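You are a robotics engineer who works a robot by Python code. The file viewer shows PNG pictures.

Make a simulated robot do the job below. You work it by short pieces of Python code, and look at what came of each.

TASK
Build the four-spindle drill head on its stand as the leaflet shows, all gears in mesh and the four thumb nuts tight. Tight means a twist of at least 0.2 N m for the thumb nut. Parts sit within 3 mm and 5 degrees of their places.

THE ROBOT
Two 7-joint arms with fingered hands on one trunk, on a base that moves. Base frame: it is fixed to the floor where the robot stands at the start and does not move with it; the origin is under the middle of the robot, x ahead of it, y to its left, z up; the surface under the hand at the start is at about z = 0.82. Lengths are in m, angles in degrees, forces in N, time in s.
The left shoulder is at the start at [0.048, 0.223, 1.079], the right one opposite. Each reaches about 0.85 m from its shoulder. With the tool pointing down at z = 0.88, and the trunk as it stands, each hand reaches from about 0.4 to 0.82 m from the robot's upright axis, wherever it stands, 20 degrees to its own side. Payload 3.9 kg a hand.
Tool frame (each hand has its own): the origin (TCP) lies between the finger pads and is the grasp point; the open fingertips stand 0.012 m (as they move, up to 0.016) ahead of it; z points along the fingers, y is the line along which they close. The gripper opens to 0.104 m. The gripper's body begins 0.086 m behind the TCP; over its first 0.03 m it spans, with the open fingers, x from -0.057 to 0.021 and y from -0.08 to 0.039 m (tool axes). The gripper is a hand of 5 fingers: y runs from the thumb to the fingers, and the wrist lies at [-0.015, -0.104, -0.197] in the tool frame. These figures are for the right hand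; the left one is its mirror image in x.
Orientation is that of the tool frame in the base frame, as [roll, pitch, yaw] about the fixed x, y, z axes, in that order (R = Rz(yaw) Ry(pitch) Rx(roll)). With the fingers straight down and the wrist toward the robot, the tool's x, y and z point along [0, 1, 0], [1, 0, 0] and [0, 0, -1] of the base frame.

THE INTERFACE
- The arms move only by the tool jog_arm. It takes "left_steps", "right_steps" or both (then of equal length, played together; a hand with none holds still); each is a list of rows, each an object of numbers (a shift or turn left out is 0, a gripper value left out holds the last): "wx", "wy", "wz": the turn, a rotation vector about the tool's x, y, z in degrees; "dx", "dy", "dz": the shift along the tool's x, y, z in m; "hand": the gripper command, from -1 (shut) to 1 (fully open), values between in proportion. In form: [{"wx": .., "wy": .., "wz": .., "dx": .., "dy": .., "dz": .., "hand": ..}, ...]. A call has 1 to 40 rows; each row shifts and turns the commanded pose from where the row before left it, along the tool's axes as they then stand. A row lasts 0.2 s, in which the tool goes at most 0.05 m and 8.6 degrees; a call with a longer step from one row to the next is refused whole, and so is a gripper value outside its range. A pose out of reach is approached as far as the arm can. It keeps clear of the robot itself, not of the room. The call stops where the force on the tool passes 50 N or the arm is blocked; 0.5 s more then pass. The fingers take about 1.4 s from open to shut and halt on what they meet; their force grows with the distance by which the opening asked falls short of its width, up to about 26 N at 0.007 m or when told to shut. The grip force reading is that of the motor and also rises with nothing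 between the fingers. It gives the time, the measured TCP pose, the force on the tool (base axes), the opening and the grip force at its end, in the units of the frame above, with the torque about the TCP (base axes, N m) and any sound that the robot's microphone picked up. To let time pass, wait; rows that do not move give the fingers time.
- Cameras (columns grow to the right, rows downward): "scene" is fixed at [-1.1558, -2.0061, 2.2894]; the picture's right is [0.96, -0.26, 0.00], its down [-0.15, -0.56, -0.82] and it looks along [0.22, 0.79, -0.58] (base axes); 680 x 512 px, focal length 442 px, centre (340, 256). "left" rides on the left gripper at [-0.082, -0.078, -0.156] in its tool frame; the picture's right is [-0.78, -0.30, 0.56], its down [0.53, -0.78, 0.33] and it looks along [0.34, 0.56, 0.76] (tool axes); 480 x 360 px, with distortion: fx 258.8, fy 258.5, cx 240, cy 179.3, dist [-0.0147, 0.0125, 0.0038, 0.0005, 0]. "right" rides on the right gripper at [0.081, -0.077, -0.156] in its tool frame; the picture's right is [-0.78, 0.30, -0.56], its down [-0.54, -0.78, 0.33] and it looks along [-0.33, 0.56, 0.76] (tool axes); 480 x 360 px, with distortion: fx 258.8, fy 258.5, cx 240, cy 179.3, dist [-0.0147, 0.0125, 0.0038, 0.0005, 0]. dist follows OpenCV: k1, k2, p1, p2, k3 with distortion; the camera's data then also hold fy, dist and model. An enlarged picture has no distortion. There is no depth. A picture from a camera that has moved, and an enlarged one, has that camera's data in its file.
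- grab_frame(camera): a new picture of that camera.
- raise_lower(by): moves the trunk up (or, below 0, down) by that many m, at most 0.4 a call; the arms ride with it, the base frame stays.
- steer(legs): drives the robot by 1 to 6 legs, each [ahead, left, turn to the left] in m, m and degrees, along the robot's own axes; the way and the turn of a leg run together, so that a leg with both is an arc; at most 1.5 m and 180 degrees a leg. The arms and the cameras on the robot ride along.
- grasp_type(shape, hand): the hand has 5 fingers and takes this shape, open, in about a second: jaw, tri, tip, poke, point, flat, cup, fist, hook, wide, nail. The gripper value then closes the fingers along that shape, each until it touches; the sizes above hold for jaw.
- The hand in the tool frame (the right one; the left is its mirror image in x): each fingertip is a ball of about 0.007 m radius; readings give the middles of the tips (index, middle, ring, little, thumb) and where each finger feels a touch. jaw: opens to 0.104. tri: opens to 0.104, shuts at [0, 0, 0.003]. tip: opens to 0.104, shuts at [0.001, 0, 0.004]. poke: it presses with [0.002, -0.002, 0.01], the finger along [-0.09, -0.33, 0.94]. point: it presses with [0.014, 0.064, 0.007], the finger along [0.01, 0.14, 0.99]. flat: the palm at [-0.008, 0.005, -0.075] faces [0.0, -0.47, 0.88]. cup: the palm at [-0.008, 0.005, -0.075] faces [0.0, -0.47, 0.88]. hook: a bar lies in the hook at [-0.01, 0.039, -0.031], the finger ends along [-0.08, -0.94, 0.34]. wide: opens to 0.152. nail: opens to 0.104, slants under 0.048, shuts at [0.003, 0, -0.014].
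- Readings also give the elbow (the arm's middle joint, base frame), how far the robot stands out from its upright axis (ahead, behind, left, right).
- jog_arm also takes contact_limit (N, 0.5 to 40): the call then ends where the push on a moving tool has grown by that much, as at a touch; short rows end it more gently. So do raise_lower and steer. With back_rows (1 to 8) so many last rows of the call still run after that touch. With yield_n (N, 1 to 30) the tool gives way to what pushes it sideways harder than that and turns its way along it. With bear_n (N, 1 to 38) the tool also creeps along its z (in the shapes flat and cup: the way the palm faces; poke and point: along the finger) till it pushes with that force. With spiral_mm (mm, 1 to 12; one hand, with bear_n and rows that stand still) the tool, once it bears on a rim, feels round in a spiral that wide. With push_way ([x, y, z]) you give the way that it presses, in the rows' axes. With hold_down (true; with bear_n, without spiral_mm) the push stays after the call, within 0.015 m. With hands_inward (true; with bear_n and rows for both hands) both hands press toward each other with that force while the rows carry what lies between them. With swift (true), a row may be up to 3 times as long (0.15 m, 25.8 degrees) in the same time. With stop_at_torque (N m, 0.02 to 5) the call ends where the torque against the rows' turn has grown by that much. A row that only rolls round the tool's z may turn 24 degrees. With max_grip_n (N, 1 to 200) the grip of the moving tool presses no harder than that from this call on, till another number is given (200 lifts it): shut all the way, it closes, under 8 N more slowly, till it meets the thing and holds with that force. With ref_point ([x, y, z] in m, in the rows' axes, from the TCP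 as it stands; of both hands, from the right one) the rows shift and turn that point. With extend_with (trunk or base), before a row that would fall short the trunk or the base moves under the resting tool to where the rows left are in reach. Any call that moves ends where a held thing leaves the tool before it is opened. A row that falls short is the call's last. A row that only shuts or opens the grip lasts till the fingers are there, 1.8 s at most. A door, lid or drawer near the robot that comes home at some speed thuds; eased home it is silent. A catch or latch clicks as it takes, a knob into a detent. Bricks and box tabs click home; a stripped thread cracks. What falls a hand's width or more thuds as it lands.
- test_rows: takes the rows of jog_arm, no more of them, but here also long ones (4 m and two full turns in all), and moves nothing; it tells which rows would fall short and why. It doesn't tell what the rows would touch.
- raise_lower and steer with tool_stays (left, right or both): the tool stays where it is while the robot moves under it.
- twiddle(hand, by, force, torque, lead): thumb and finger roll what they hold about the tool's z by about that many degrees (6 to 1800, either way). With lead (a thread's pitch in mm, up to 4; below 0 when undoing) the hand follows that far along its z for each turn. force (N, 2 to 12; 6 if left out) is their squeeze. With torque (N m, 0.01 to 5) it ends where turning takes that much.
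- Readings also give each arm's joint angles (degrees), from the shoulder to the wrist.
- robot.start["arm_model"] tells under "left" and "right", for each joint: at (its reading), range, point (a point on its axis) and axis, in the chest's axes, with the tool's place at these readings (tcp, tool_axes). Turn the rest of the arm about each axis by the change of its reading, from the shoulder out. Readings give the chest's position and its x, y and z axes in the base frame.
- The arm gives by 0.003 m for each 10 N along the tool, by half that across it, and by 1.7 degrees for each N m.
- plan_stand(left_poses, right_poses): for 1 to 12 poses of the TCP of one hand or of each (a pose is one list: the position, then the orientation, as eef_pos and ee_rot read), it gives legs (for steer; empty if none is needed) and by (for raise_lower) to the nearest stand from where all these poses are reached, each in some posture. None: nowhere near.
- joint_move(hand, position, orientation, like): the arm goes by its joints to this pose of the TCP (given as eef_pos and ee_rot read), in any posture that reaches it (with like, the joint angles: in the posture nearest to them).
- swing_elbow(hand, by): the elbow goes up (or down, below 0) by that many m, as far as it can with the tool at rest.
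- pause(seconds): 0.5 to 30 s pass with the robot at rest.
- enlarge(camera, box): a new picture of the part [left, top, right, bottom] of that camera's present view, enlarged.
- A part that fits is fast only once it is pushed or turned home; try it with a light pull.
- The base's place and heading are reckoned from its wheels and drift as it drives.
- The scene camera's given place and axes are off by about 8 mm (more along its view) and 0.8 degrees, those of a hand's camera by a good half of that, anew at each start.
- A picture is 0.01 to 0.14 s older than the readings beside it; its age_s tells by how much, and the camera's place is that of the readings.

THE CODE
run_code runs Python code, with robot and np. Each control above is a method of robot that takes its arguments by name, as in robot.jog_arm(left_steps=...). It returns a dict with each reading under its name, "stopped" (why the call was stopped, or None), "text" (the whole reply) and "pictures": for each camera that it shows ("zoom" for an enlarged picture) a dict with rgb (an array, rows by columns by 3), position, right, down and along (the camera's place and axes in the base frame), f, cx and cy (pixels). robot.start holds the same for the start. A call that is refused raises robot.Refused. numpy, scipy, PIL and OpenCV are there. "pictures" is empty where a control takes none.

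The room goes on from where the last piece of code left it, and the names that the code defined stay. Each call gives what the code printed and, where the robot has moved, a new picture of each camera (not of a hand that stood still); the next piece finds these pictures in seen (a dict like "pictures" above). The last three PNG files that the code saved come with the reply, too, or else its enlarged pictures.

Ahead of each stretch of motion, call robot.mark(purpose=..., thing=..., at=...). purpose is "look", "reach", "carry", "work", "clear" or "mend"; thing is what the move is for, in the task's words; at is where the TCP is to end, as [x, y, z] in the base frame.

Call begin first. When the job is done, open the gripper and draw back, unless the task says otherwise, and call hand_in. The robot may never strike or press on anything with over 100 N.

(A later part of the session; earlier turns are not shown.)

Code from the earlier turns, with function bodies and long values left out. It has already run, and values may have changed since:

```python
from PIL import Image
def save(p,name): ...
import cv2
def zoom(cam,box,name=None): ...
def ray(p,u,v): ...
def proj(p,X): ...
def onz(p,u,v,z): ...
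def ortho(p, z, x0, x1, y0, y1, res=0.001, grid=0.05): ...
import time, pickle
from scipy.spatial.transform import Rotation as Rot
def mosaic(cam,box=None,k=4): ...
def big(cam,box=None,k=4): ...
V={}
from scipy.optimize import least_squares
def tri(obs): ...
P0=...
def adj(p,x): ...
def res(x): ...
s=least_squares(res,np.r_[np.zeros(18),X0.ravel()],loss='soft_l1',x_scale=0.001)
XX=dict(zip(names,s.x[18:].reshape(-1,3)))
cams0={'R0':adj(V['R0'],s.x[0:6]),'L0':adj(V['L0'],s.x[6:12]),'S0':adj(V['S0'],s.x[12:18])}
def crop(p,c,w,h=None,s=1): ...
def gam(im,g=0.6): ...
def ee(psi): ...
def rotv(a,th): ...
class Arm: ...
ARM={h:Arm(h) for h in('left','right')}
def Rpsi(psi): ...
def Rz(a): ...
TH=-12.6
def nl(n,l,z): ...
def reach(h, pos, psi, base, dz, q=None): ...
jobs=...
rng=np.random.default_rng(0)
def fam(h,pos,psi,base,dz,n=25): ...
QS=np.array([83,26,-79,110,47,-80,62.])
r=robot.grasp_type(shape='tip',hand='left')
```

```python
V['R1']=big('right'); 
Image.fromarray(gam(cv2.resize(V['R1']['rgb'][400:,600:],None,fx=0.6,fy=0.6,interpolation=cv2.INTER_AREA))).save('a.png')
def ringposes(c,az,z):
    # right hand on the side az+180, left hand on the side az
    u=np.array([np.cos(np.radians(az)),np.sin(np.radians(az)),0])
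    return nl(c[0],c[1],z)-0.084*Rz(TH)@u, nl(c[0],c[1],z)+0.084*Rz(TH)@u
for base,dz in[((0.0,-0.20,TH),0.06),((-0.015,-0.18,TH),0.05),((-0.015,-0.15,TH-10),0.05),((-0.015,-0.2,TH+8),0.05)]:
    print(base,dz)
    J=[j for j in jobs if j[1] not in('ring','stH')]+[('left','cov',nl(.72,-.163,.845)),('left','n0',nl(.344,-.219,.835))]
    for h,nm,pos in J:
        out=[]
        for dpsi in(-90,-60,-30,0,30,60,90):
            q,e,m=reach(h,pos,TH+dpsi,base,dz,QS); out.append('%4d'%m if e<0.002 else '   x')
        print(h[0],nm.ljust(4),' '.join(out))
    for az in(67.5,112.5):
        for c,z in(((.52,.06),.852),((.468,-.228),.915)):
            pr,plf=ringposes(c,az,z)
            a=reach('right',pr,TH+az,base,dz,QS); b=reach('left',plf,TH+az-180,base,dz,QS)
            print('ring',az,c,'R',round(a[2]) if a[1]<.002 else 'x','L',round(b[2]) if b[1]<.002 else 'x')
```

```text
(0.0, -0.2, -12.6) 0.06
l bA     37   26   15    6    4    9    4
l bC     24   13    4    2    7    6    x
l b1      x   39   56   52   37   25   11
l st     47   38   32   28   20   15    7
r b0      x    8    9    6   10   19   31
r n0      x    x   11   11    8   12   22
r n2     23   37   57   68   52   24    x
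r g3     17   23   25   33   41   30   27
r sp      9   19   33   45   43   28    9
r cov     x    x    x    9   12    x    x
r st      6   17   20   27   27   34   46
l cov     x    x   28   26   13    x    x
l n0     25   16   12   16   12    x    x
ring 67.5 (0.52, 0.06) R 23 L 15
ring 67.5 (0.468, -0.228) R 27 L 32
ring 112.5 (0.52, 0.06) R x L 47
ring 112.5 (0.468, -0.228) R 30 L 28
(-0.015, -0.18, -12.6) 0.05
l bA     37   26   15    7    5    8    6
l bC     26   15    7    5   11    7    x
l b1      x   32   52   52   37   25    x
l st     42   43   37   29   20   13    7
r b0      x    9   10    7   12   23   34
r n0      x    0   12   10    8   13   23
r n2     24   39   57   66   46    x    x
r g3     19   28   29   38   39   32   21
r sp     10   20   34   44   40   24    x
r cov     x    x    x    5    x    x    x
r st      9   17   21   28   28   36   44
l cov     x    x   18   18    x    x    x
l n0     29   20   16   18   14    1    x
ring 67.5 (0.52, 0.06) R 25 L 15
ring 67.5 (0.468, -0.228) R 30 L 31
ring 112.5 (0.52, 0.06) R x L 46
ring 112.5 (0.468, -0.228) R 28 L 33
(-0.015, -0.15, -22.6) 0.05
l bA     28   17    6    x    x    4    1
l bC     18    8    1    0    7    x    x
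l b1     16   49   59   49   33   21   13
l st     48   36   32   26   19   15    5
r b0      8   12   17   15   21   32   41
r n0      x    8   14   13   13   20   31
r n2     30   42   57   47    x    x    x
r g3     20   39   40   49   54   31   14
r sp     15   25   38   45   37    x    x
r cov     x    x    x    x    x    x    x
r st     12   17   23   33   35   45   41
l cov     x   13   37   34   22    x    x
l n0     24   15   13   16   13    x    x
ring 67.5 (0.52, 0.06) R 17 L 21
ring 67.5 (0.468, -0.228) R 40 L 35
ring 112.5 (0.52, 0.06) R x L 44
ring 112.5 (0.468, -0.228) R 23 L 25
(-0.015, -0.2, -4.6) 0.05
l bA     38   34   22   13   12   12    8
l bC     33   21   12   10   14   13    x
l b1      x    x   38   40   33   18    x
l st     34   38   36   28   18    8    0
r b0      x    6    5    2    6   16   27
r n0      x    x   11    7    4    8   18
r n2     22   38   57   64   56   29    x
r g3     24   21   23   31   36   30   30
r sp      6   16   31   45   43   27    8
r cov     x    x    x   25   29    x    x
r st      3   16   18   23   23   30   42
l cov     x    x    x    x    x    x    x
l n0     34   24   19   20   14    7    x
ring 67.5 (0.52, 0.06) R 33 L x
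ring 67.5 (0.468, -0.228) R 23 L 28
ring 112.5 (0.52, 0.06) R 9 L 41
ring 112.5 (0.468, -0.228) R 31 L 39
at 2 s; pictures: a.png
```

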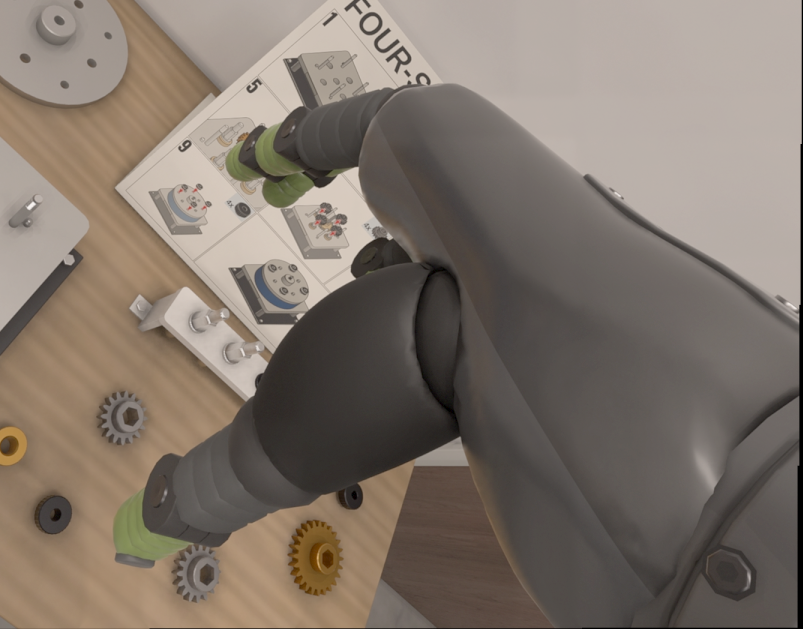

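```python
def virt(pos,psi,base):
    B=nl(base[0],base[1],0); Rb=Rz(base[2])
    p=Rz(-0.1)@(Rb.T@(np.array(pos)-B))+[-0.0032,-0.0013,0]
    return list(map(float,p))+[180,0,float(90+psi-base[2]-0.1)]
for base in[(-0.01,-0.20,TH),(-0.06,-0.21,TH)]:
    print(base)
    for h,nm,pos,dp in[('left','bA',nl(.3726,.121,.84),-45),('left','bC',nl(.367,-.061,.84),-60),('left','b1',nl(.674,.013,.84),-15),('left','st',nl(.468,-.228,.90),-45),('left','cov',nl(.72,-.163,.845),-15),('right','cov',nl(.72,-.163,.845),20),
      ('right','b0',nl(.395,-.387,.84),45),('right','n0',nl(.344,-.219,.835),45),('right','n1',nl(.378,-.45,.835),45),('right','n2',nl(.561,-.714,.835),0),('right','sp',nl(.562,-.45,1.0),0),('right','st',nl(.468,-.228,1.02),0),('right','ring',ringposes((.52,.06),67.5,.852)[0],67.5),('left','ring',ringposes((.52,.06),67.5,.852)[1],-112.5)]:
        r=robot.plan_stand(**{h+'_poses':[virt(pos,TH+dp,base)]}); 
        ms=[reach(h,pos,TH+dp,base,dz,QS) for dz in(0,0.08,0.15)]
        print(h,nm,r['text'].replace('\n',' '),[round(m) if e<.002 else 'x' for q,e,m in ms],np.round(ms[1][0]))
```

```text
(-0.01, -0.2, -12.6)
left bA legs: [] by: 0.0 [20, 24, 31] [ 50.  88. -66. 120.  88. -35. -18.]
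left bC legs: [] by: 0.0 [12, 16, 24] [ 57.  61. -69. 128.  63. -52.   4.]
left b1 legs: [] by: -0.1 [54, 55, 51] [ 72.  32. -65.  65.  57. -54.  16.]
left st legs: [] by: 0.0 [36, 37, 41] [ 79.  26. -79. 107.  53. -67.  37.]
left cov legs: [[0.075, 0.0, 0.0]] by: -0.1 [28, 25, 6] [ 80.   2. -69.  34.  53. -51.  19.]
right cov legs: [[0.15, 0.0, 0.0]] by: 0.0 [12, 'x', 'x'] [ 86. -19. -69.   2.  65. -42.   1.]
right b0 legs: [] by: 0.0 [14, 18, 25] [ 55.  66. -67. 126.  58. -50.  16.]
right n0 legs: [] by: 0.0 [8, 13, 21] [ 61.  37. -80. 131.  33. -72.  47.]
right n1 legs: [] by: 0.0 [14, 18, 26] [ 51.  78. -66. 126.  67. -41.   4.]
right n2 legs: [] by: -0.1 [61, 70, 62] [ 60.  67. -59.  72.  77. -45.   3.]
right sp legs: [] by: 0.0 [35, 40, 41] [ 94.  54. -78. 103.  62. -75.  50.]
right st legs: [] by: 0.0 [29, 30, 29] [113.  25. -96. 114.  66. -85.  91.]
right ring legs: [[0.0, 0.075, 0.0]] by: 0.0 [23, 22, 20] [ 75.  -1. -79.  72.  64. -56.   3.]
left ring legs: [[0.075, 0.0, 0.0]] by: -0.1 [11, 15, 8] [  81.   35.  -69.   34.  107. -100. -114.]
(-0.06, -0.21, -12.6)
left bA legs: [] by: 0.0 [30, 34, 40] [ 52.  80. -63. 110.  92. -41. -23.]
left bC legs: [] by: 0.0 [23, 27, 33] [ 60.  57. -68. 117.  71. -53.  -5.]
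left b1 legs: [[0.075, 0.0, 0.0]] by: -0.1 [46, 39, 25] [ 77.  22. -62.  41.  62. -51.   0.]
left st legs: [] by: 0.0 [46, 47, 46] [ 78.  24. -76.  97.  58. -64.  27.]
left cov legs: [[0.15, 0.0, 0.0]] by: 0.0 ['x', 'x', 'x'] [ 85.  -9. -82.   6.  79. -42.   0.]
right cov legs: [[0.15, 0.075, 0.0]] by: 0.0 ['x', 'x', 'x'] [ 84. -18. -85.   3.  79. -41.   2.]
right b0 legs: [] by: 0.0 [24, 28, 34] [ 60.  59. -68. 116.  62. -52.  11.]
right n0 legs: [] by: 0.0 [18, 23, 30] [ 64.  34. -78. 121.  39. -68.  41.]
right n1 legs: [] by: 0.0 [23, 27, 34] [ 56.  69. -66. 117.  70. -46.   1.]
right n2 legs: [[0.075, 0.0, 0.0]] by: 0.0 [58, 57, 48] [ 65.  57. -57.  59.  75. -48.  -3.]
right sp legs: [] by: 0.0 [37, 42, 46] [ 93.  46. -77.  90.  61. -73.  45.]
right st legs: [] by: 0.1 [31, 32, 32] [110.  22. -94. 103.  64. -83.  83.]
right ring legs: [[0.075, 0.0, 0.0]] by: 0.0 [17, 15, 12] [ 78.  -8. -77.  54.  71. -54. -10.]
left ring legs: [[0.15, 0.075, 0.0]] by: 0.0 ['x', 'x', 'x'] [  88.   20.  -64.    2.   95. -105. -129.]
at 2 s; pictures: scene
```

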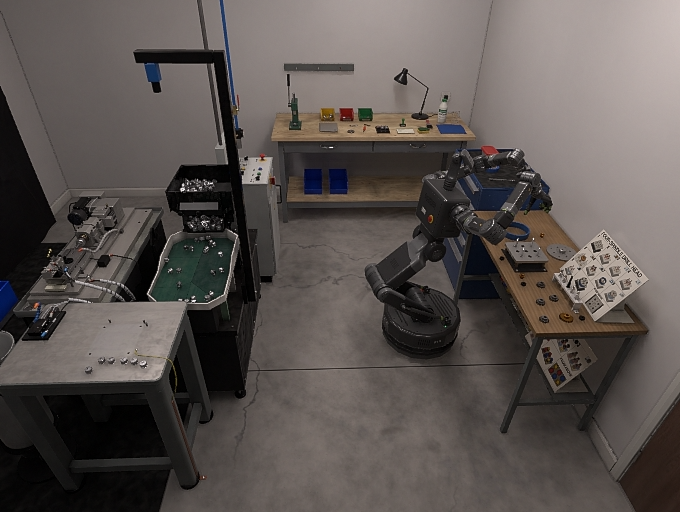

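```python
def marg(h,pos,psi,base,dz):
    q,e,m=reach(h,pos,psi,base,dz,QS)
    return -1 if e>0.002 else min(m,q[3]-20)
t=time.time()
JJ=[('left','bA',nl(.3726,.121,.84),(-75,-45),0.1),('left','bC',nl(.367,-.061,.84),(-80,-60),0.1),('left','st',nl(.468,-.228,.90),(-45,),0.1),('left','cov',nl(.72,-.163,.845),(-30,-10),0.0),
 ('right','b0',nl(.395,-.387,.84),(45,70),0.1),('right','n0',nl(.344,-.219,.835),(45,70),0.1),('right','n2',nl(.561,-.714,.835),(-10,),0.1),('right','st',nl(.468,-.228,1.02),(0,),0.1),('right','ring',ringposes((.52,.06),80,.852)[0],(80,),0.05),('left','ring',ringposes((.52,.06),80,.852)[1],(-100,),0.05)]
print([j[1] for j in JJ])
for n in(-0.015,0.01):
  for l in(-0.21,-0.17):
    for hd in(0,-5):
        base=(n,l,TH+hd)
        print(base,[round(max(marg(h,pos,TH+d,base,dz) for d in ds)) for h,nm,pos,ds,dz in JJ])
print(time.time()-t)
p=zoom('scene',[370,270,530,390],'a.png')
```

```text
['bA', 'bC', 'st', 'cov', 'b0', 'n0', 'n2', 'st', 'ring', 'ring']
(-0.015, -0.21, -12.6) [39, 27, 38, 20, 29, 23, 54, 31, 18, 21]
(-0.015, -0.21, -17.6) [36, 23, 34, 31, 33, 26, 49, 32, 10, 22]
(-0.015, -0.17, -12.6) [35, 26, 42, 12, 31, 20, 47, 27, 25, 24]
(-0.015, -0.17, -17.6) [31, 22, 38, 26, 35, 24, 41, 32, 18, 25]
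(0.01, -0.21, -12.6) [34, 22, 33, 33, 24, 18, 61, 27, 20, 23]
(0.01, -0.21, -17.6) [32, 18, 28, 42, 28, 22, 56, 31, 13, 24]
(0.01, -0.17, -12.6) [30, 21, 37, 27, 26, 16, 53, 23, 27, 26]
(0.01, -0.17, -17.6) [27, 18, 33, 36, 30, 19, 49, 27, 20, 27]
2.9537675380706787
at 2 s; pictures: a.png
```

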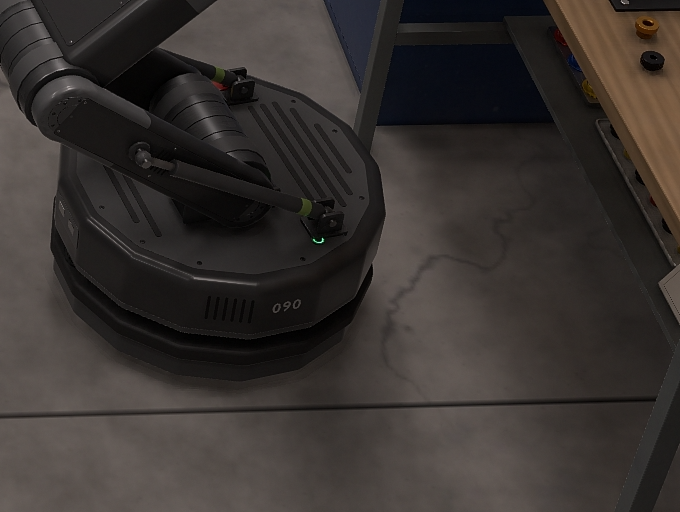

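```python
V['L1']=big('left')
def brief(r,hs=('left','right')):
    s='t=%.1f stopped=%s'%(r['clock'],r['stopped'])
    for h in hs:
        s+='\n %s pos=%s rot=%s F=%s M=%s open=%.4f grip=%.1f q=%s'%(h[0],r[h+'_eef_pos'],r[h+'_ee_rot'],r[h+'_force'],r[h+'_moment'],r[h+'_opening'],r[h+'_gripper_force'],[round(a) for a in r[h+'_joint angles']])
    known=set(robot.start.keys())
    for k in r:
        if k not in known: s+='\n  %s: %s'%(k,r[k])
    print(s)
robot.mark(purpose='reach',thing='bushes',at=[0.301,-0.464,0.842])
r=robot.steer(legs=[[-0.013,-0.178,-14.9]]); ST=r; print(r['text'])
V['R2']=big('right'); V['L2']=big('left')
r=robot.raise_lower(by=0.08); ST=r; print(r['text'])
V['R3']=big('right'); V['L3']=big('left')
def show(p,name,s=0.5,g=0.8):
    Image.fromarray(gam(cv2.resize(p['rgb'],None,fx=s,fy=s,interpolation=cv2.INTER_AREA),g)).save(name)
show(V['R2'],'a.png'); show(V['L2'],'b.png')
```

```text
clock: 3.9
left_eef_pos: [0.4273, -0.3761, 1.1355]
left_ee_rot: [-180.0, -0.3, 74.6]
left_force: [0.2, -0.3, 0.5]
left_moment: [-0.01, -0.04, -0.03]
left_opening: 0.1041
left_gripper_force: 0.0
left_shape: tip
left_fingertips: [[-0.0003, 0.0581, 0.0024], [0.0085, -0.0037, -0.0469], [0.0253, -0.007, -0.0552], [0.0377, -0.0084, -0.0613], [-0.0003, -0.0602, 0.0022]]
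left_joint angles: [115.1, 1.5, -63.6, 79.8, 64.8, -110.3, 69.1]
left_elbow: [0.3638, -0.0671, 1.1872]
right_eef_pos: [0.1546, -0.6625, 1.1986]
right_ee_rot: [180.0, -0.2, 74.7]
right_force: [-0.1, -0.8, -0.4]
right_moment: [0.0, -0.02, 0.01]
right_opening: 0.102
right_gripper_force: 0.1
right_shape: tri
right_fingertips: [[0.0091, 0.0573, 0.0027], [-0.0081, 0.059, 0.0039], [-0.0249, -0.0068, -0.0554], [-0.0376, -0.0092, -0.0621], [0.0002, -0.0594, 0.0021]]
right_joint angles: [37.6, 112.2, 19.5, 106.2, 114.7, -94.6, 22.5]
right_elbow: [-0.1729, -0.6837, 1.2019]
trunk travel left (down, up): [-0.2, 0.191]
robot x, y, heading: [-0.0385, -0.1773, -15.4]
stands out: [0.567, 0.415, 0.284, 0.602]
chest position: [-0.0285, -0.1848, 1.084]
chest axes: [[0.9559, -0.2624, -0.1318], [0.2651, 0.9642, 0.0035], [0.1262, -0.0383, 0.9913]]
clock: 5.5
left_eef_pos: [0.4291, -0.375, 1.216]
left_ee_rot: [-179.7, -0.2, 74.6]
left_force: [-0.2, -0.4, -1.4]
left_moment: [0.0, -0.01, 0.02]
left_opening: 0.1041
left_gripper_force: 0.1
left_shape: tip
left_fingertips: [[-0.0003, 0.0581, 0.0024], [0.0085, -0.0037, -0.0469], [0.0253, -0.007, -0.0552], [0.0377, -0.0084, -0.0613], [-0.0003, -0.0602, 0.0022]]
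left_joint angles: [102.0, -3.7, -52.7, 75.0, 49.5, -115.2, 59.9]
left_elbow: [0.3433, -0.0892, 1.2284]
right_eef_pos: [0.1549, -0.6613, 1.2796]
right_ee_rot: [179.9, -0.1, 74.8]
right_force: [0.3, 0.6, -0.3]
right_moment: [0.0, 0.01, 0.03]
right_opening: 0.102
right_gripper_force: 0.1
right_shape: tri
right_fingertips: [[0.0091, 0.0573, 0.0027], [-0.0081, 0.059, 0.0039], [-0.0249, -0.0068, -0.0554], [-0.0376, -0.0092, -0.0621], [0.0002, -0.0594, 0.0021]]
right_joint angles: [28.1, 114.1, 19.0, 105.1, 114.4, -89.5, 21.5]
right_elbow: [-0.1914, -0.6754, 1.2966]
trunk travel left (down, up): [-0.28, 0.111]
robot x, y, heading: [-0.0385, -0.1773, -15.4]
stands out: [0.567, 0.378, 0.282, 0.598]
chest position: [-0.0513, -0.178, 1.1648]
chest axes: [[0.9633, -0.2645, -0.0466], [0.2649, 0.9643, 0.0025], [0.0442, -0.0147, 0.9989]]
at 5 s; pictures: scene, right, left, a.png, b.png
```

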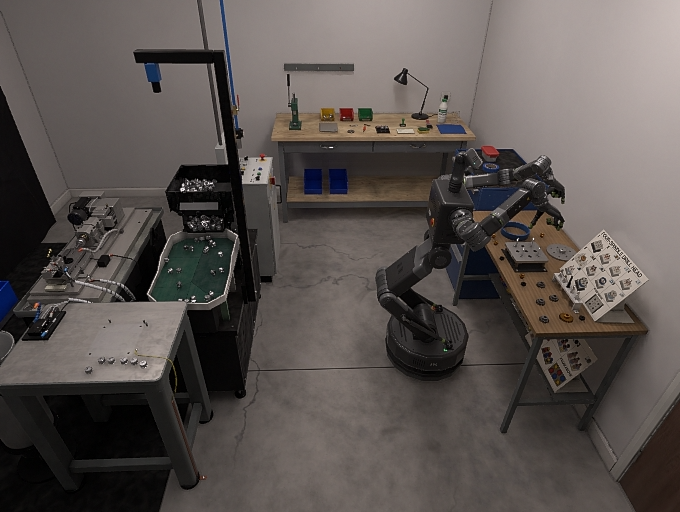

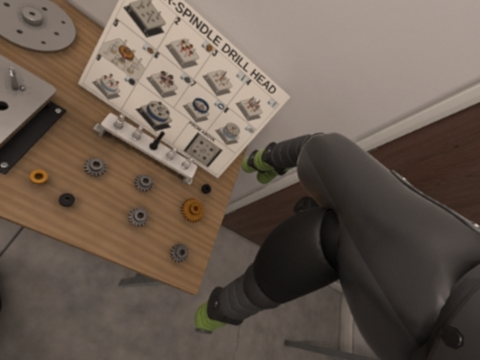

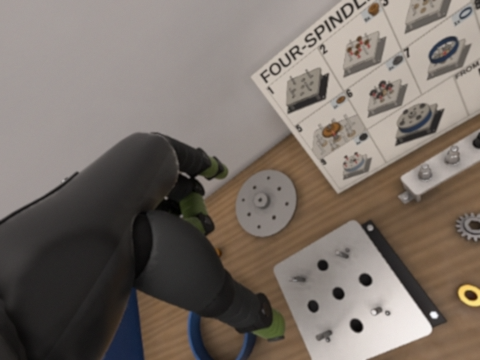

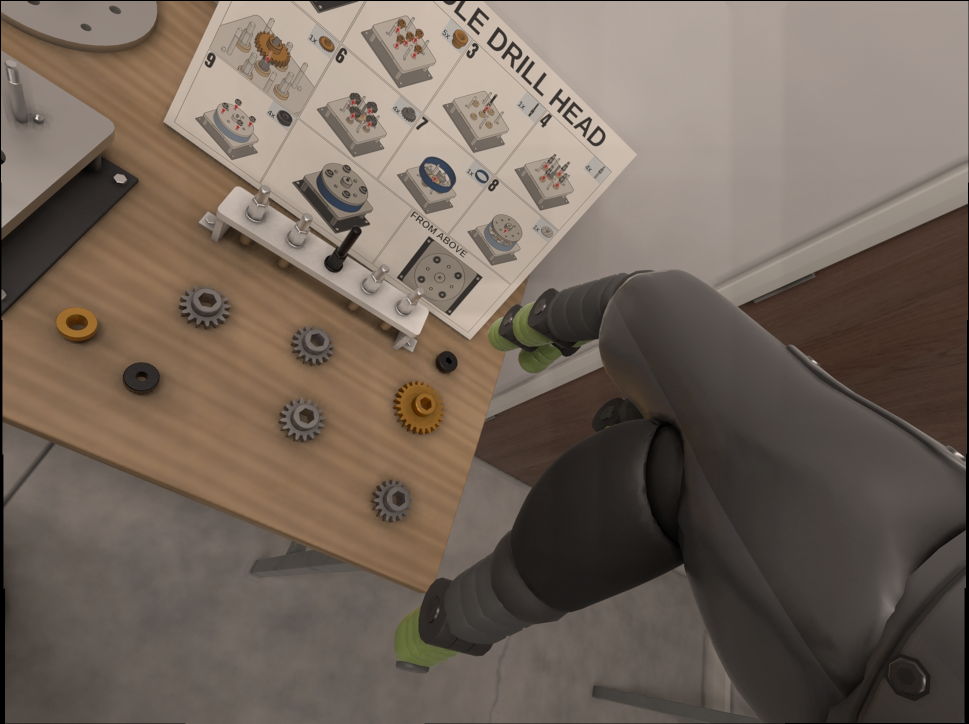

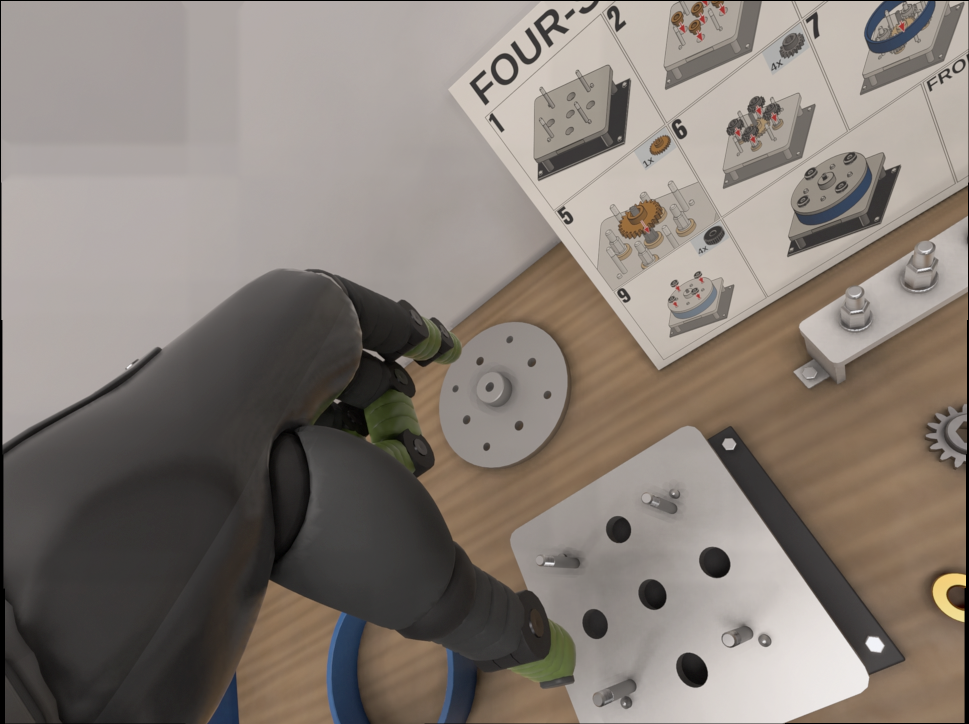

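```python
from scipy.ndimage import map_coordinates, gaussian_filter, gaussian_filter1d
V['S1']=big('scene',[465,200,655,343],6)
for k in V: V[k]['epoch']=0 if k in('R0','L0','R1','L1') else 1
CAL=dict(right=np.zeros(6),left=np.zeros(6),scene=np.zeros(6),ep=np.zeros(3)); DV={}
def camR(p): return np.stack([p['right'],p['down'],p['along']],1)
def fix(p,cal=None,dv=None):
    cal=cal or CAL
    x=cal[p['cam']]; R=camR(p); U,_,Vt=np.linalg.svd(R); R=U@Vt
    t=p['position']+R@x[:3]; R=R@Rot.from_rotvec(x[3:]).as_matrix()
    if dv is not None: t=t+dv[:3]; R=Rot.from_rotvec(dv[3:]).as_matrix()@R
    if p.get('epoch',1)==0 and p['cam']!='scene':
        E=Rz(np.degrees(cal['ep'][2])); t=E@t+[cal['ep'][0],cal['ep'][1],0]; R=E@R
    q=dict(p); q.update(position=t,right=R[:,0],down=R[:,1],along=R[:,2]); return q
def samp(p,uv):
    uv=np.asarray(uv,np.float32); sh=uv.shape[:-1]; u=uv.reshape(-1,2); n=len(u); m=int(np.ceil(n/1000)); 
    uu=np.zeros((m*1000,2),np.float32); uu[:n]=u; uu=uu.reshape(m,1000,2)
    if 'flt' not in p: p['flt']=cv2.GaussianBlur(p['rgb'].astype(np.float32),(0,0),0.6)
    o=cv2.remap(p['flt'],uu[...,0].copy(),uu[...,1].copy(),cv2.INTER_CUBIC,borderMode=cv2.BORDER_REPLICATE)
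    return o.reshape(-1,3)[:n].reshape(*sh,3)
def inview(p,X,m=10):
    u=proj(p,X)[0]; h,w=p['rgb'].shape[:2]; return (np.array(X)-p['position'])@p['along']>0.02 and m<u[0]<w-m and m<u[1]<h-m
def circle(p,c,r,search=0.004,pol=0,freer=True,band=0.0008,arc=None,n=90):
    c=np.array(c,float); an=np.linspace(0,2*np.pi,n,endpoint=False)
    if arc is not None:
        d=c-p['position']; a0=np.arctan2(d[1],d[0]); an=a0+np.radians(np.linspace(arc[0],arc[1],n))
    U=np.stack([np.cos(an),np.sin(an),0*an],1)
    px=np.linalg.norm(c-p['position'])/p['f']
    def sc(a,b):
        a=np.sqrt(np.maximum(a,0)); b=np.sqrt(np.maximum(b,0))
        return np.linalg.norm(a-b,axis=-1) if pol==0 else pol*(a-b).sum(-1)/1.73
    if search>0:
        st=max(px*0.8,search/20); g=np.arange(-search,search+1e-9,st); G=np.stack(np.meshgrid(g,g,[0]),-1).reshape(-1,3)
        h=max(st,1.2*px); A=c+G[:,None]+U[None,::2]*(r+h); B=c+G[:,None]+U[None,::2]*(r-h)
        s=sc(samp(p,proj(p,A.reshape(-1,3))),samp(p,proj(p,B.reshape(-1,3)))).reshape(len(G),-1)
        c=c+G[np.argmax(np.minimum(s,2.0).mean(1))]
    for it in range(3):
        bd=max(band,2.5*px); rr=np.linspace(-bd,bd,41)
        I=samp(p,proj(p,(c+U[:,None]*(r+rr)[None,:,None]).reshape(-1,3))).reshape(n,41,3)
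        g=gaussian_filter1d(I,1.5,axis=1,order=1); g=np.linalg.norm(g,axis=2) if pol==0 else pol*g.sum(2)
        j=np.clip(g.argmax(1),1,39); i=np.arange(n); a,b,cc=g[i,j-1],g[i,j],g[i,j+1]
        off=rr[j]+np.clip(0.5*(a-cc)/np.minimum(a-2*b+cc,-1e-6),-1,1)*(rr[1]-rr[0])
        w0=np.clip(b/np.median(b),0,1)*((j>1)&(j<39)); w=w0.copy()
        A=np.c_[U[:,:2],np.ones(n)] if freer else U[:,:2]
        for k in range(8):
            x=np.linalg.lstsq(A*w[:,None],off*w,rcond=None)[0]; e=off-A@x; w=w0/np.sqrt(1+(e/(0.4*px))**2)
        c[:2]+=x[:2]
        if freer: r+=x[2]
    return c,r,float(np.mean((np.abs(e)<0.8*px)&(w0>0.3)))
PT={k:v.copy() for k,v in XX.items()}
FE={}
for k in('hC','hF','hL','hN','hR'): FE[k]=(0.0100,1)
for k in('cFL','cFR','cNR','cNL'): FE[k]=(0.0042,1)
for k in('cF','cR','cN','cL'): FE[k]=(0.0047,1)
FE['cC']=(0.0047,1)
for v in V:
    p=fix(V[v]); out=[]
    for k,(r_,pol) in FE.items():
        if inview(p,PT[k],30):
            c,rr,q=circle(p,PT[k],r_,0.012 if V[v]['cam']!='scene' else 0.0,pol) if V[v]['cam']!='scene' else circle(cams0['S0']|{'rgb':V[v]['rgb']},PT[k],r_,0.003,pol)
            out.append('%s(%.1f,%.1f r%.2f q%.1f)'%(k,*(1000*(c-PT[k])[:2]),rr*1000,q))
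    print(v,' '.join(out))
```

```text
R0 hC(1.4,1.0 r10.00 q1.0) hF(1.5,0.7 r9.97 q1.0) hL(1.6,0.6 r10.00 q1.0) hN(1.6,0.8 r10.00 q1.0) hR(1.6,0.9 r10.00 q1.0) cFL(2.1,0.7 r4.52 q1.0) cFR(1.3,0.8 r4.45 q1.0) cNR(1.4,0.6 r4.51 q1.0) cNL(2.2,0.9 r4.50 q1.0) cF(2.1,0.6 r5.27 q1.0) cR(1.6,1.0 r5.24 q1.0) cN(2.1,1.1 r5.30 q1.0) cL(2.4,0.7 r5.33 q1.0) cC(1.7,0.6 r5.37 q1.0)
L0 cFL(0.7,1.6 r4.54 q1.0) cFR(1.1,1.2 r4.59 q1.0) cNL(0.4,1.0 r4.56 q1.0) cF(1.3,1.4 r5.36 q1.0) cR(1.1,1.1 r5.40 q1.0) cN(0.6,1.0 r5.37 q1.0) cL(0.7,1.2 r5.37 q1.0) cC(0.8,1.2 r5.50 q1.0)
S0 hC(0.3,0.2 r9.97 q1.0) hF(0.3,-0.1 r10.00 q1.0) hL(0.4,-0.2 r9.97 q0.9) hN(0.4,-0.0 r10.02 q1.0) hR(0.6,-0.1 r10.04 q1.0) cFL(0.1,0.7 r4.38 q1.0) cFR(-0.5,0.9 r4.37 q0.9) cNR(0.1,0.3 r4.35 q1.0) cNL(0.3,0.4 r4.37 q1.0) cF(0.1,0.6 r5.15 q1.0) cR(-0.0,0.7 r5.15 q1.0) cN(0.5,0.9 r5.26 q1.0) cL(0.3,0.4 r5.15 q1.0) cC(-0.1,-0.1 r5.17 q1.0)
R1 hC(1.3,1.0 r10.00 q1.0) hF(1.4,0.7 r9.98 q1.0) hL(1.5,0.7 r10.01 q1.0) hN(1.5,0.8 r10.00 q1.0) hR(1.5,0.9 r9.98 q1.0) cFL(2.0,0.7 r4.46 q1.0) cFR(1.2,0.8 r4.47 q1.0) cNR(1.4,0.6 r4.46 q1.0) cNL(2.1,0.8 r4.51 q1.0) cF(2.0,0.7 r5.26 q1.0) cR(1.6,1.0 r5.26 q1.0) cN(1.9,1.1 r5.29 q1.0) cL(2.4,0.7 r5.30 q1.0) cC(1.6,0.6 r5.36 q1.0)
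L1 cFL(0.7,1.7 r4.56 q1.0) cFR(1.1,1.3 r4.58 q1.0) cNL(0.3,1.1 r4.55 q1.0) cF(1.3,1.5 r5.36 q1.0) cR(1.1,1.1 r5.40 q1.0) cN(0.6,1.1 r5.37 q1.0) cL(0.6,1.3 r5.36 q1.0) cC(0.8,1.2 r5.50 q1.0)
R2 cNR(3.4,-7.4 r4.54 q1.0)
L2 hC(-2.8,-4.1 r10.06 q1.0) hF(-2.3,-4.1 r10.03 q1.0) hL(-2.9,-4.1 r10.05 q1.0) hN(-2.8,-4.7 r10.03 q1.0) hR(-2.2,-4.6 r10.05 q1.0) cFL(-0.9,-1.5 r4.41 q1.0) cFR(-1.0,-2.0 r4.51 q1.0) cNR(-1.4,-3.1 r4.50 q1.0) cNL(-1.5,-2.1 r4.50 q1.0) cF(-0.5,-1.8 r5.31 q1.0) cR(-0.9,-2.3 r5.25 q1.0) cN(-1.3,-2.2 r5.28 q1.0) cL(-1.0,-1.8 r5.32 q1.0) cC(-1.1,-2.3 r5.40 q1.0)
R3 cFR(4.9,-7.1 r4.49 q1.0) cNR(4.9,-7.1 r4.52 q1.0) cF(6.0,-7.0 r5.29 q1.0) cR(5.1,-6.8 r5.32 q1.0) cN(5.5,-6.4 r5.32 q1.0) cC(5.3,-7.2 r5.39 q1.0)
L3 hC(-1.7,-2.5 r10.03 q1.0) hF(-1.1,-2.6 r10.01 q1.0) hL(-1.8,-2.4 r10.03 q1.0) hN(-1.8,-3.0 r10.03 q1.0) hR(-1.2,-3.1 r10.04 q1.0) cFL(0.9,-0.2 r4.45 q1.0) cFR(0.6,-0.9 r4.49 q1.0) cNR(0.0,-1.7 r4.50 q1.0) cNL(0.1,-0.6 r4.50 q1.0) cF(1.2,-0.6 r5.29 q1.0) cR(0.6,-1.0 r5.22 q1.0) cN(0.1,-0.8 r5.27 q1.0) cL(0.6,-0.5 r5.30 q1.0) cC(0.5,-1.0 r5.40 q1.0)
S1 hC(0.3,0.2 r9.96 q1.0) hF(0.3,-0.1 r10.02 q1.0) hL(0.4,-0.2 r9.93 q0.9) hN(0.4,-0.1 r10.02 q1.0) hR(0.6,-0.1 r10.04 q1.0) cFL(0.0,0.7 r4.39 q1.0) cFR(-0.5,0.9 r4.37 q0.9) cNR(0.0,0.3 r4.37 q1.0) cNL(0.3,0.4 r4.34 q1.0) cF(0.1,0.6 r5.19 q1.0) cR(-0.1,0.6 r5.17 q1.0) cN(0.5,0.9 r5.26 q1.0) cL(0.3,0.3 r5.12 q1.0) cC(-0.2,-0.1 r5.16 q1.0)
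at 5 s; pictures: 264_zoom.png, 265_zoom.png, 266_zoom.png
```

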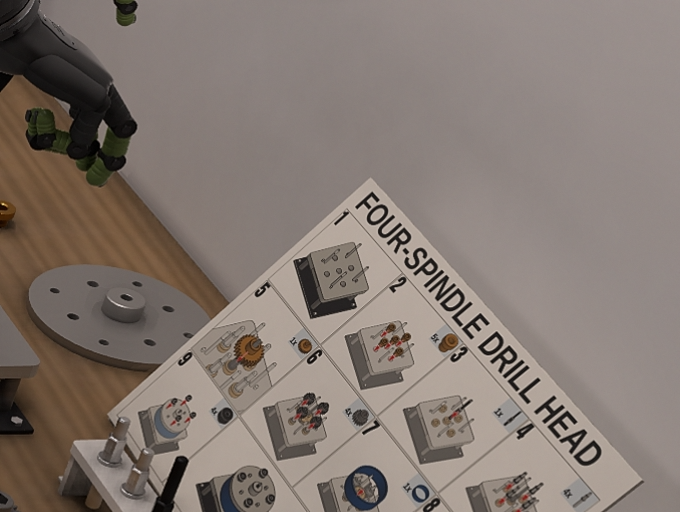

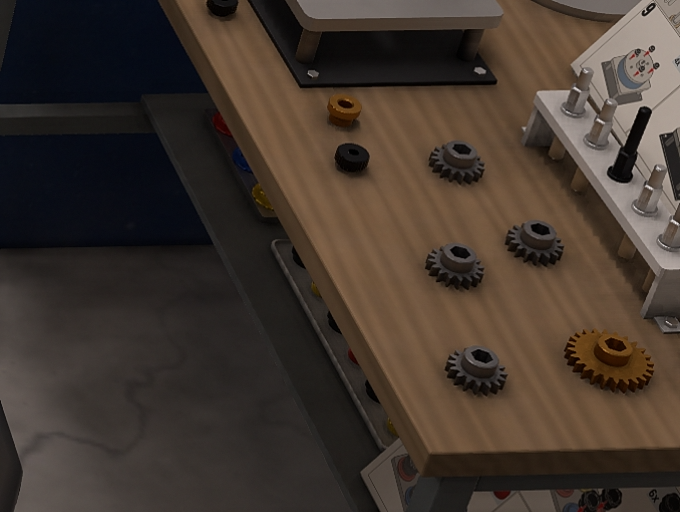

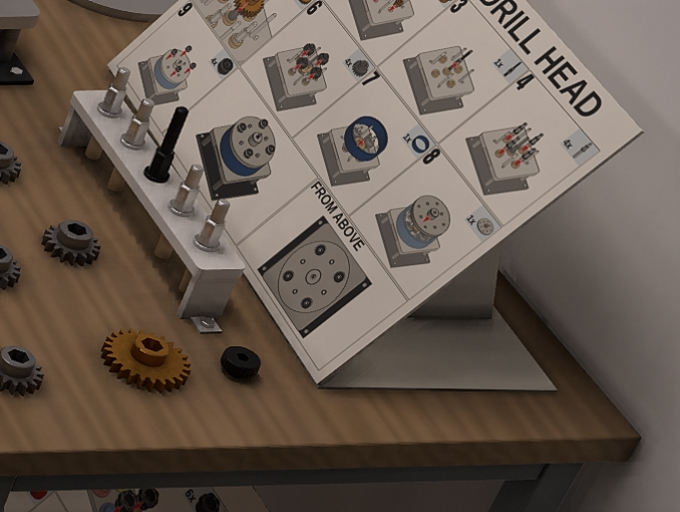

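```python
def blank(): Image.new('RGB',(8,8)).save('a.png')
OBS=[]  # (view, point, uv, sigma px)
def addobs(v,keys,search=0.003,qmin=0.75,verbose=False):
    global OBS
    p=fix(V[v],dv=DV.get(v)); out=[]
    for k in keys:
        r_,pol=FE[k][:2]; arc=FE[k][2] if len(FE[k])>2 else None
        if not inview(p,PT[k],r_*p['f']/np.linalg.norm(PT[k]-p['position'])): continue
        c,rr,q=circle(p,PT[k],r_,search,pol,arc=arc)
        ok=q>=qmin and abs(rr-r_)<0.0005
        out.append('%s(%.1f,%.1f r%.2f q%.1f)%s'%(k,*(1000*(c-PT[k])[:2]),rr*1000,q,'' if ok else 'X'))
        OBS=[o for o in OBS if not(o[0]==v and o[1]==k)]
        if ok: OBS.append((v,k,proj(p,c)[0],0.35))
    if verbose: print(v,' '.join(out))
for k in('cFL','cFR','cNR','cNL'): FE[k]=(0.0045,1)
for k in('cF','cR','cN','cL','cC'): FE[k]=(0.0053,1)
HK=['hC','hF','hL','hN','hR']; CK=['cF','cFL','cL','cNL','cN','cNR','cR','cFR','cC']
x=s.x[12:18]; Rs=camR(V['S0']); CAL['scene']=np.r_[Rs.T@x[:3],Rs.T@x[3:]]
for v in V:
    if v!='S1': addobs(v,HK+CK,0.012 if v[0]!='S' else 0.003)
AZ={'F':0,'FL':45,'L':90,'NL':135,'N':180,'NR':225,'R':270,'FR':315}
G=dict(stand=np.array([0.4068,-0.3245,0.886,np.radians(-12.6)]),cover=np.array([0.6675,-0.3165,0.832,np.radians(-6.5)]),dims=np.array([0.05,0.062,0.018,0.058]))
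def structured(G):
    P={}; d=G['dims']
    for nm,g in(('h',G['stand']),('c',G['cover'])):
        P[nm+'C']=g[:3]+[0,0,d[2] if nm=='c' else 0]
        for k,a in AZ.items():
            u=np.array([np.cos(g[3]+np.radians(a)),np.sin(g[3]+np.radians(a)),0])
            if len(k)==1: P[nm+k]=g[:3]+d[0]*u
            elif nm=='c': P[nm+k]=g[:3]+d[1]*u
            else: P['s'+k]=g[:3]+d[1]*u+[0,0,d[3]]
    return P
EXTRA=[]  # functions(cal,P)->residuals
def ba(verbose=True,st=0.00015,sr=0.0004):
    global CAL,G,DV
    views=sorted({o[0] for o in OBS}); hv=[v for v in views if V[v]['cam']!='scene']
    SP=structured(G); free=sorted({o[1] for o in OBS}-set(SP))
    x0=np.concatenate([CAL['right'],CAL['left'],CAL['scene'],CAL['ep'],G['stand'],G['cover'],G['dims']]+[PT[k] for k in free]+[DV.get(v,np.zeros(6)) for v in hv])
    by={v:[o for o in OBS if o[0]==v] for v in views}
    lite={v:{k:V[v][k] for k in V[v] if k not in('rgb','flt')} for v in views}
    def un(x):
        cal=dict(right=x[0:6],left=x[6:12],scene=x[12:18],ep=x[18:21]); g=dict(stand=x[21:25],cover=x[25:29],dims=x[29:33])
        P=structured(g); P.update({k:x[33+3*i:36+3*i] for i,k in enumerate(free)}); o=33+3*len(free)
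        return cal,g,P,{v:x[o+6*i:o+6*i+6] for i,v in enumerate(hv)}
    def res(x,split=False):
        cal,g,P,dv=un(x); r=[]; d={}
        for v in views:
            p=fix(lite[v],cal,dv.get(v)); e=proj(p,np.array([P[o[1]] for o in by[v]]))-np.array([o[2] for o in by[v]]); d[v]=e
            r.append((e/np.array([o[3] for o in by[v]])[:,None]).ravel())
        if split: return d
        for h in('right','left'): r+=[cal[h][:3]/0.003,cal[h][3:]/0.005]
        r+=[cal['scene'][:3]/0.008,cal['scene'][3:]/0.012,cal['ep']/0.005,(g['dims']-[0.05,0.062,0.018,0.058])/[0.0002,0.001,0.002,0.002]]
        for v in hv: r+=[dv[v][:3]/st,dv[v][3:]/sr]
        for k in free: r.append((P[k]-PT[k])/0.02)
        for f in EXTRA: r.append(np.atleast_1d(f(cal,P)))
        return np.concatenate(r)
    so=least_squares(res,x0,loss='soft_l1',f_scale=2.0,x_scale=0.001,max_nfev=25)
    cal,g,P,dv=un(so.x); CAL=dict(cal); G=dict(g); DV.update(dv); PT.update({k:np.array(v) for k,v in P.items()})
    sd=np.sqrt(np.diag(np.linalg.inv(so.jac.T@so.jac)))
    if verbose:
        print('cost %.1f n %d'%(so.cost,len(OBS)))
        for k,a in(('right',0),('left',6)): print(k,np.round(cal[k]*1000,2),'sd',np.round(sd[a:a+6]*1000,2))
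        print('ep',np.round(cal['ep']*1000,2),'stand',np.round(g['stand'][:3],5),round(np.degrees(g['stand'][3]),2),'sd',np.round(sd[21:25]*1000,2),'cover',np.round(g['cover'][:3],5),round(np.degrees(g['cover'][3]),2),'dims',np.round(g['dims']*1000,2))
        d=res(so.x,True); print(' '.join('%s:%.2f'%(v,np.sqrt((d[v]**2).mean())) for v in views))
        if verbose>1:
            for v in hv: print(v,np.round(dv[v]*1000,2))
            for k in free: print(k,P[k])
ba(2); blank()
```

```text
cost 28.5 n 95
right [ 0.88  0.58 -2.22 -1.41 -2.59 -7.79] sd [2.2  2.13 2.32 1.95 1.49 2.39]
left [-0.81  0.06  3.55  0.22  5.72  4.71] sd [2.18 2.21 2.45 1.91 1.33 2.37]
ep [ 1.41 -2.04 -4.24] stand [ 0.4056 -0.328   0.8838] -12.61 sd [2.44 2.36 2.66 3.07] cover [ 0.667  -0.32    0.8297] -6.62 dims [50.08 62.32 17.65 58.  ]
L0:0.06 L1:0.06 L2:0.13 L3:0.11 R0:0.06 R1:0.08 R2:0.09 R3:0.11 S0:0.07
L0 [-0.03  0.08 -0.04  0.28  0.18  0.14]
L1 [-0.03  0.06 -0.02  0.22  0.15  0.09]
L2 [ 0.06  0.06  0.21  0.2  -0.62 -0.59]
L3 [-0.03 -0.28 -0.13 -1.91  0.36  0.22]
R0 [ 0.01 -0.07 -0.01 -0.32 -0.05 -0.26]
R1 [ 0.05 -0.07 -0.01 -0.32 -0.12 -0.29]
R2 [ 0.02  0.08  0.05  0.41 -0.26  0.28]
R3 [-0.05  0.07 -0.02  0.27  0.31  0.31]
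at 5 s; pictures: a.png
```

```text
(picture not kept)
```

```python
def view(v): return fix(V[v],dv=DV.get(v))
def ring3(c,r,n=72,R=None):
    a=np.linspace(0,2*np.pi,n+1); P=np.stack([r*np.cos(a),r*np.sin(a),0*a],1)
    return np.array(c)+(P if R is None else P@R.T)
def patch(p,c,size,px=300,circs=(),lines=(),pts=(),g=0.7,up=True):
    # virtual camera looking straight at c, z up in the picture; size = width in m at c
    c=np.array(c,float); a=c-p['position']; D=np.linalg.norm(a); a/=D
    rt=np.cross(a,[0,0,1.]) if up is True else np.cross(a,up); rt/=np.linalg.norm(rt); dn=np.cross(a,rt)
    q=dict(position=p['position'],right=rt,down=dn,along=a,f=px*D/size,cx=(px-1)/2,cy=(px-1)/2,cam=p.get('cam'))
    K1=np.array([[p['f'],0,p['cx']],[0,p['f'],p['cy']],[0,0,1]]); K2=np.array([[q['f'],0,q['cx']],[0,q['f'],q['cy']],[0,0,1]])
    Hm=K2@camR(q).T@camR(p)@np.linalg.inv(K1)
    im=gam(cv2.warpPerspective(p['rgb'],Hm,(px,px),flags=cv2.INTER_CUBIC),g); im=np.ascontiguousarray(im)
    cols=[(0,255,0),(255,0,255),(0,255,255),(255,0,0),(255,255,0),(0,0,255)]
    for i,cc in enumerate(circs):
        P=ring3(cc[0],cc[1],48,cc[2] if len(cc)>2 else None)
        for u in proj(q,P): cv2.circle(im,tuple(np.round(u*16).astype(int)),10,cols[i%6],-1,cv2.LINE_AA,4)
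    for i,L in enumerate(lines): cv2.polylines(im,[np.round(proj(q,L)*16).astype(np.int32)],False,cols[i%6],1,cv2.LINE_AA,4)
    for i,P in enumerate(pts): cv2.drawMarker(im,tuple(np.round(proj(q,P)[0]).astype(int)),cols[i%6],cv2.MARKER_CROSS,8,1)
    q['rgb']=im; return q
def sheet(ims,name='a.png',nc=4):
    ims=[i['rgb'] if isinstance(i,dict) else i for i in ims]
    while len(ims)%nc and len(ims)>nc: ims.append(np.zeros_like(ims[0]))
    Image.fromarray(np.vstack([np.hstack(ims[i:i+nc]) for i in range(0,len(ims),nc)])).save(name)
for k in('bush0','bush1','nut0','nut1','nut2','g0','g1','G','sp0','sp1'):
    PT[k]=tri([(view(c),uv) for c,uv in P0[k].items()])[0]; print(k,PT[k])
for k,uv in dict(g2=((317,341),(539,578)),g3=((398,498),(480,700)),sp2=((356,231),(642,458)),sp3=((387,268),(657,515)),sp4=((420,293),(684,550))).items():
    PT[k],e=tri([(view('R2'),np.array(uv[0])*2+0.5),(view('S0'),uv[1])]); print(k,PT[k],e)
def prof(c,pr): return [(np.array(c)+[0,0,-z],r_) for r_,z in pr]
bp=[(0.013,0.0005),(0.013,0.006),(0.01,0.018),(0.006,0.001)]
ims=[patch(view(v),PT[k]-[0,0,0.006],0.045,circs=prof(PT[k],bp)) for k,v in(('bush0','R0'),('bush0','R2'),('bush0','S0'),('bush1','R0'))]
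npf=[(0.014,0),(0.014,0.012),(0.004,0)]
ims+=[patch(view(v),PT[k]-[0,0,0.006],0.045,circs=prof(PT[k],npf)) for k,v in(('nut1','R0'),('nut1','R2'),('nut1','S0'),('nut2','R2'))]
gp=[(0.012,0),(0.012,0.010),(0.0225,0.010),(0.0225,0.02)]
ims+=[patch(view(v),PT[k]-[0,0,0.01],0.06,circs=prof(PT[k],gp)) for k,v in(('g0','R0'),('g0','R2'),('g0','S0'),('g0','L3'))]
sheet(ims)
```

```text
bush0 [ 0.2989 -0.468   0.8395]
bush1 [ 0.6608 -0.1376  0.839 ]
nut0 [ 0.2863 -0.2925  0.8341]
nut1 [ 0.2689 -0.5264  0.836 ]
nut2 [ 0.3905 -0.8242  0.8351]
g0 [ 0.3571 -0.5525  0.8425]
g1 [ 0.2711 -0.6712  0.8411]
G [ 0.3233 -0.798   0.842 ]
sp0 [ 0.4491 -0.5654  0.9209]
sp1 [ 0.4392 -0.6085  0.9204]
g2 [ 0.3556 -0.6638  0.841 ] [0.0007 0.0007]
g3 [ 0.2107 -0.7833  0.844 ] [0.0001 0.0001]
sp2 [ 0.4284 -0.6518  0.9467] [0.0002 0.0002]
sp3 [ 0.4182 -0.6959  0.9234] [0.0011 0.0011]
sp4 [ 0.4091 -0.738   0.9212] [0.0007 0.0007]
at 5 s; pictures: a.png
```

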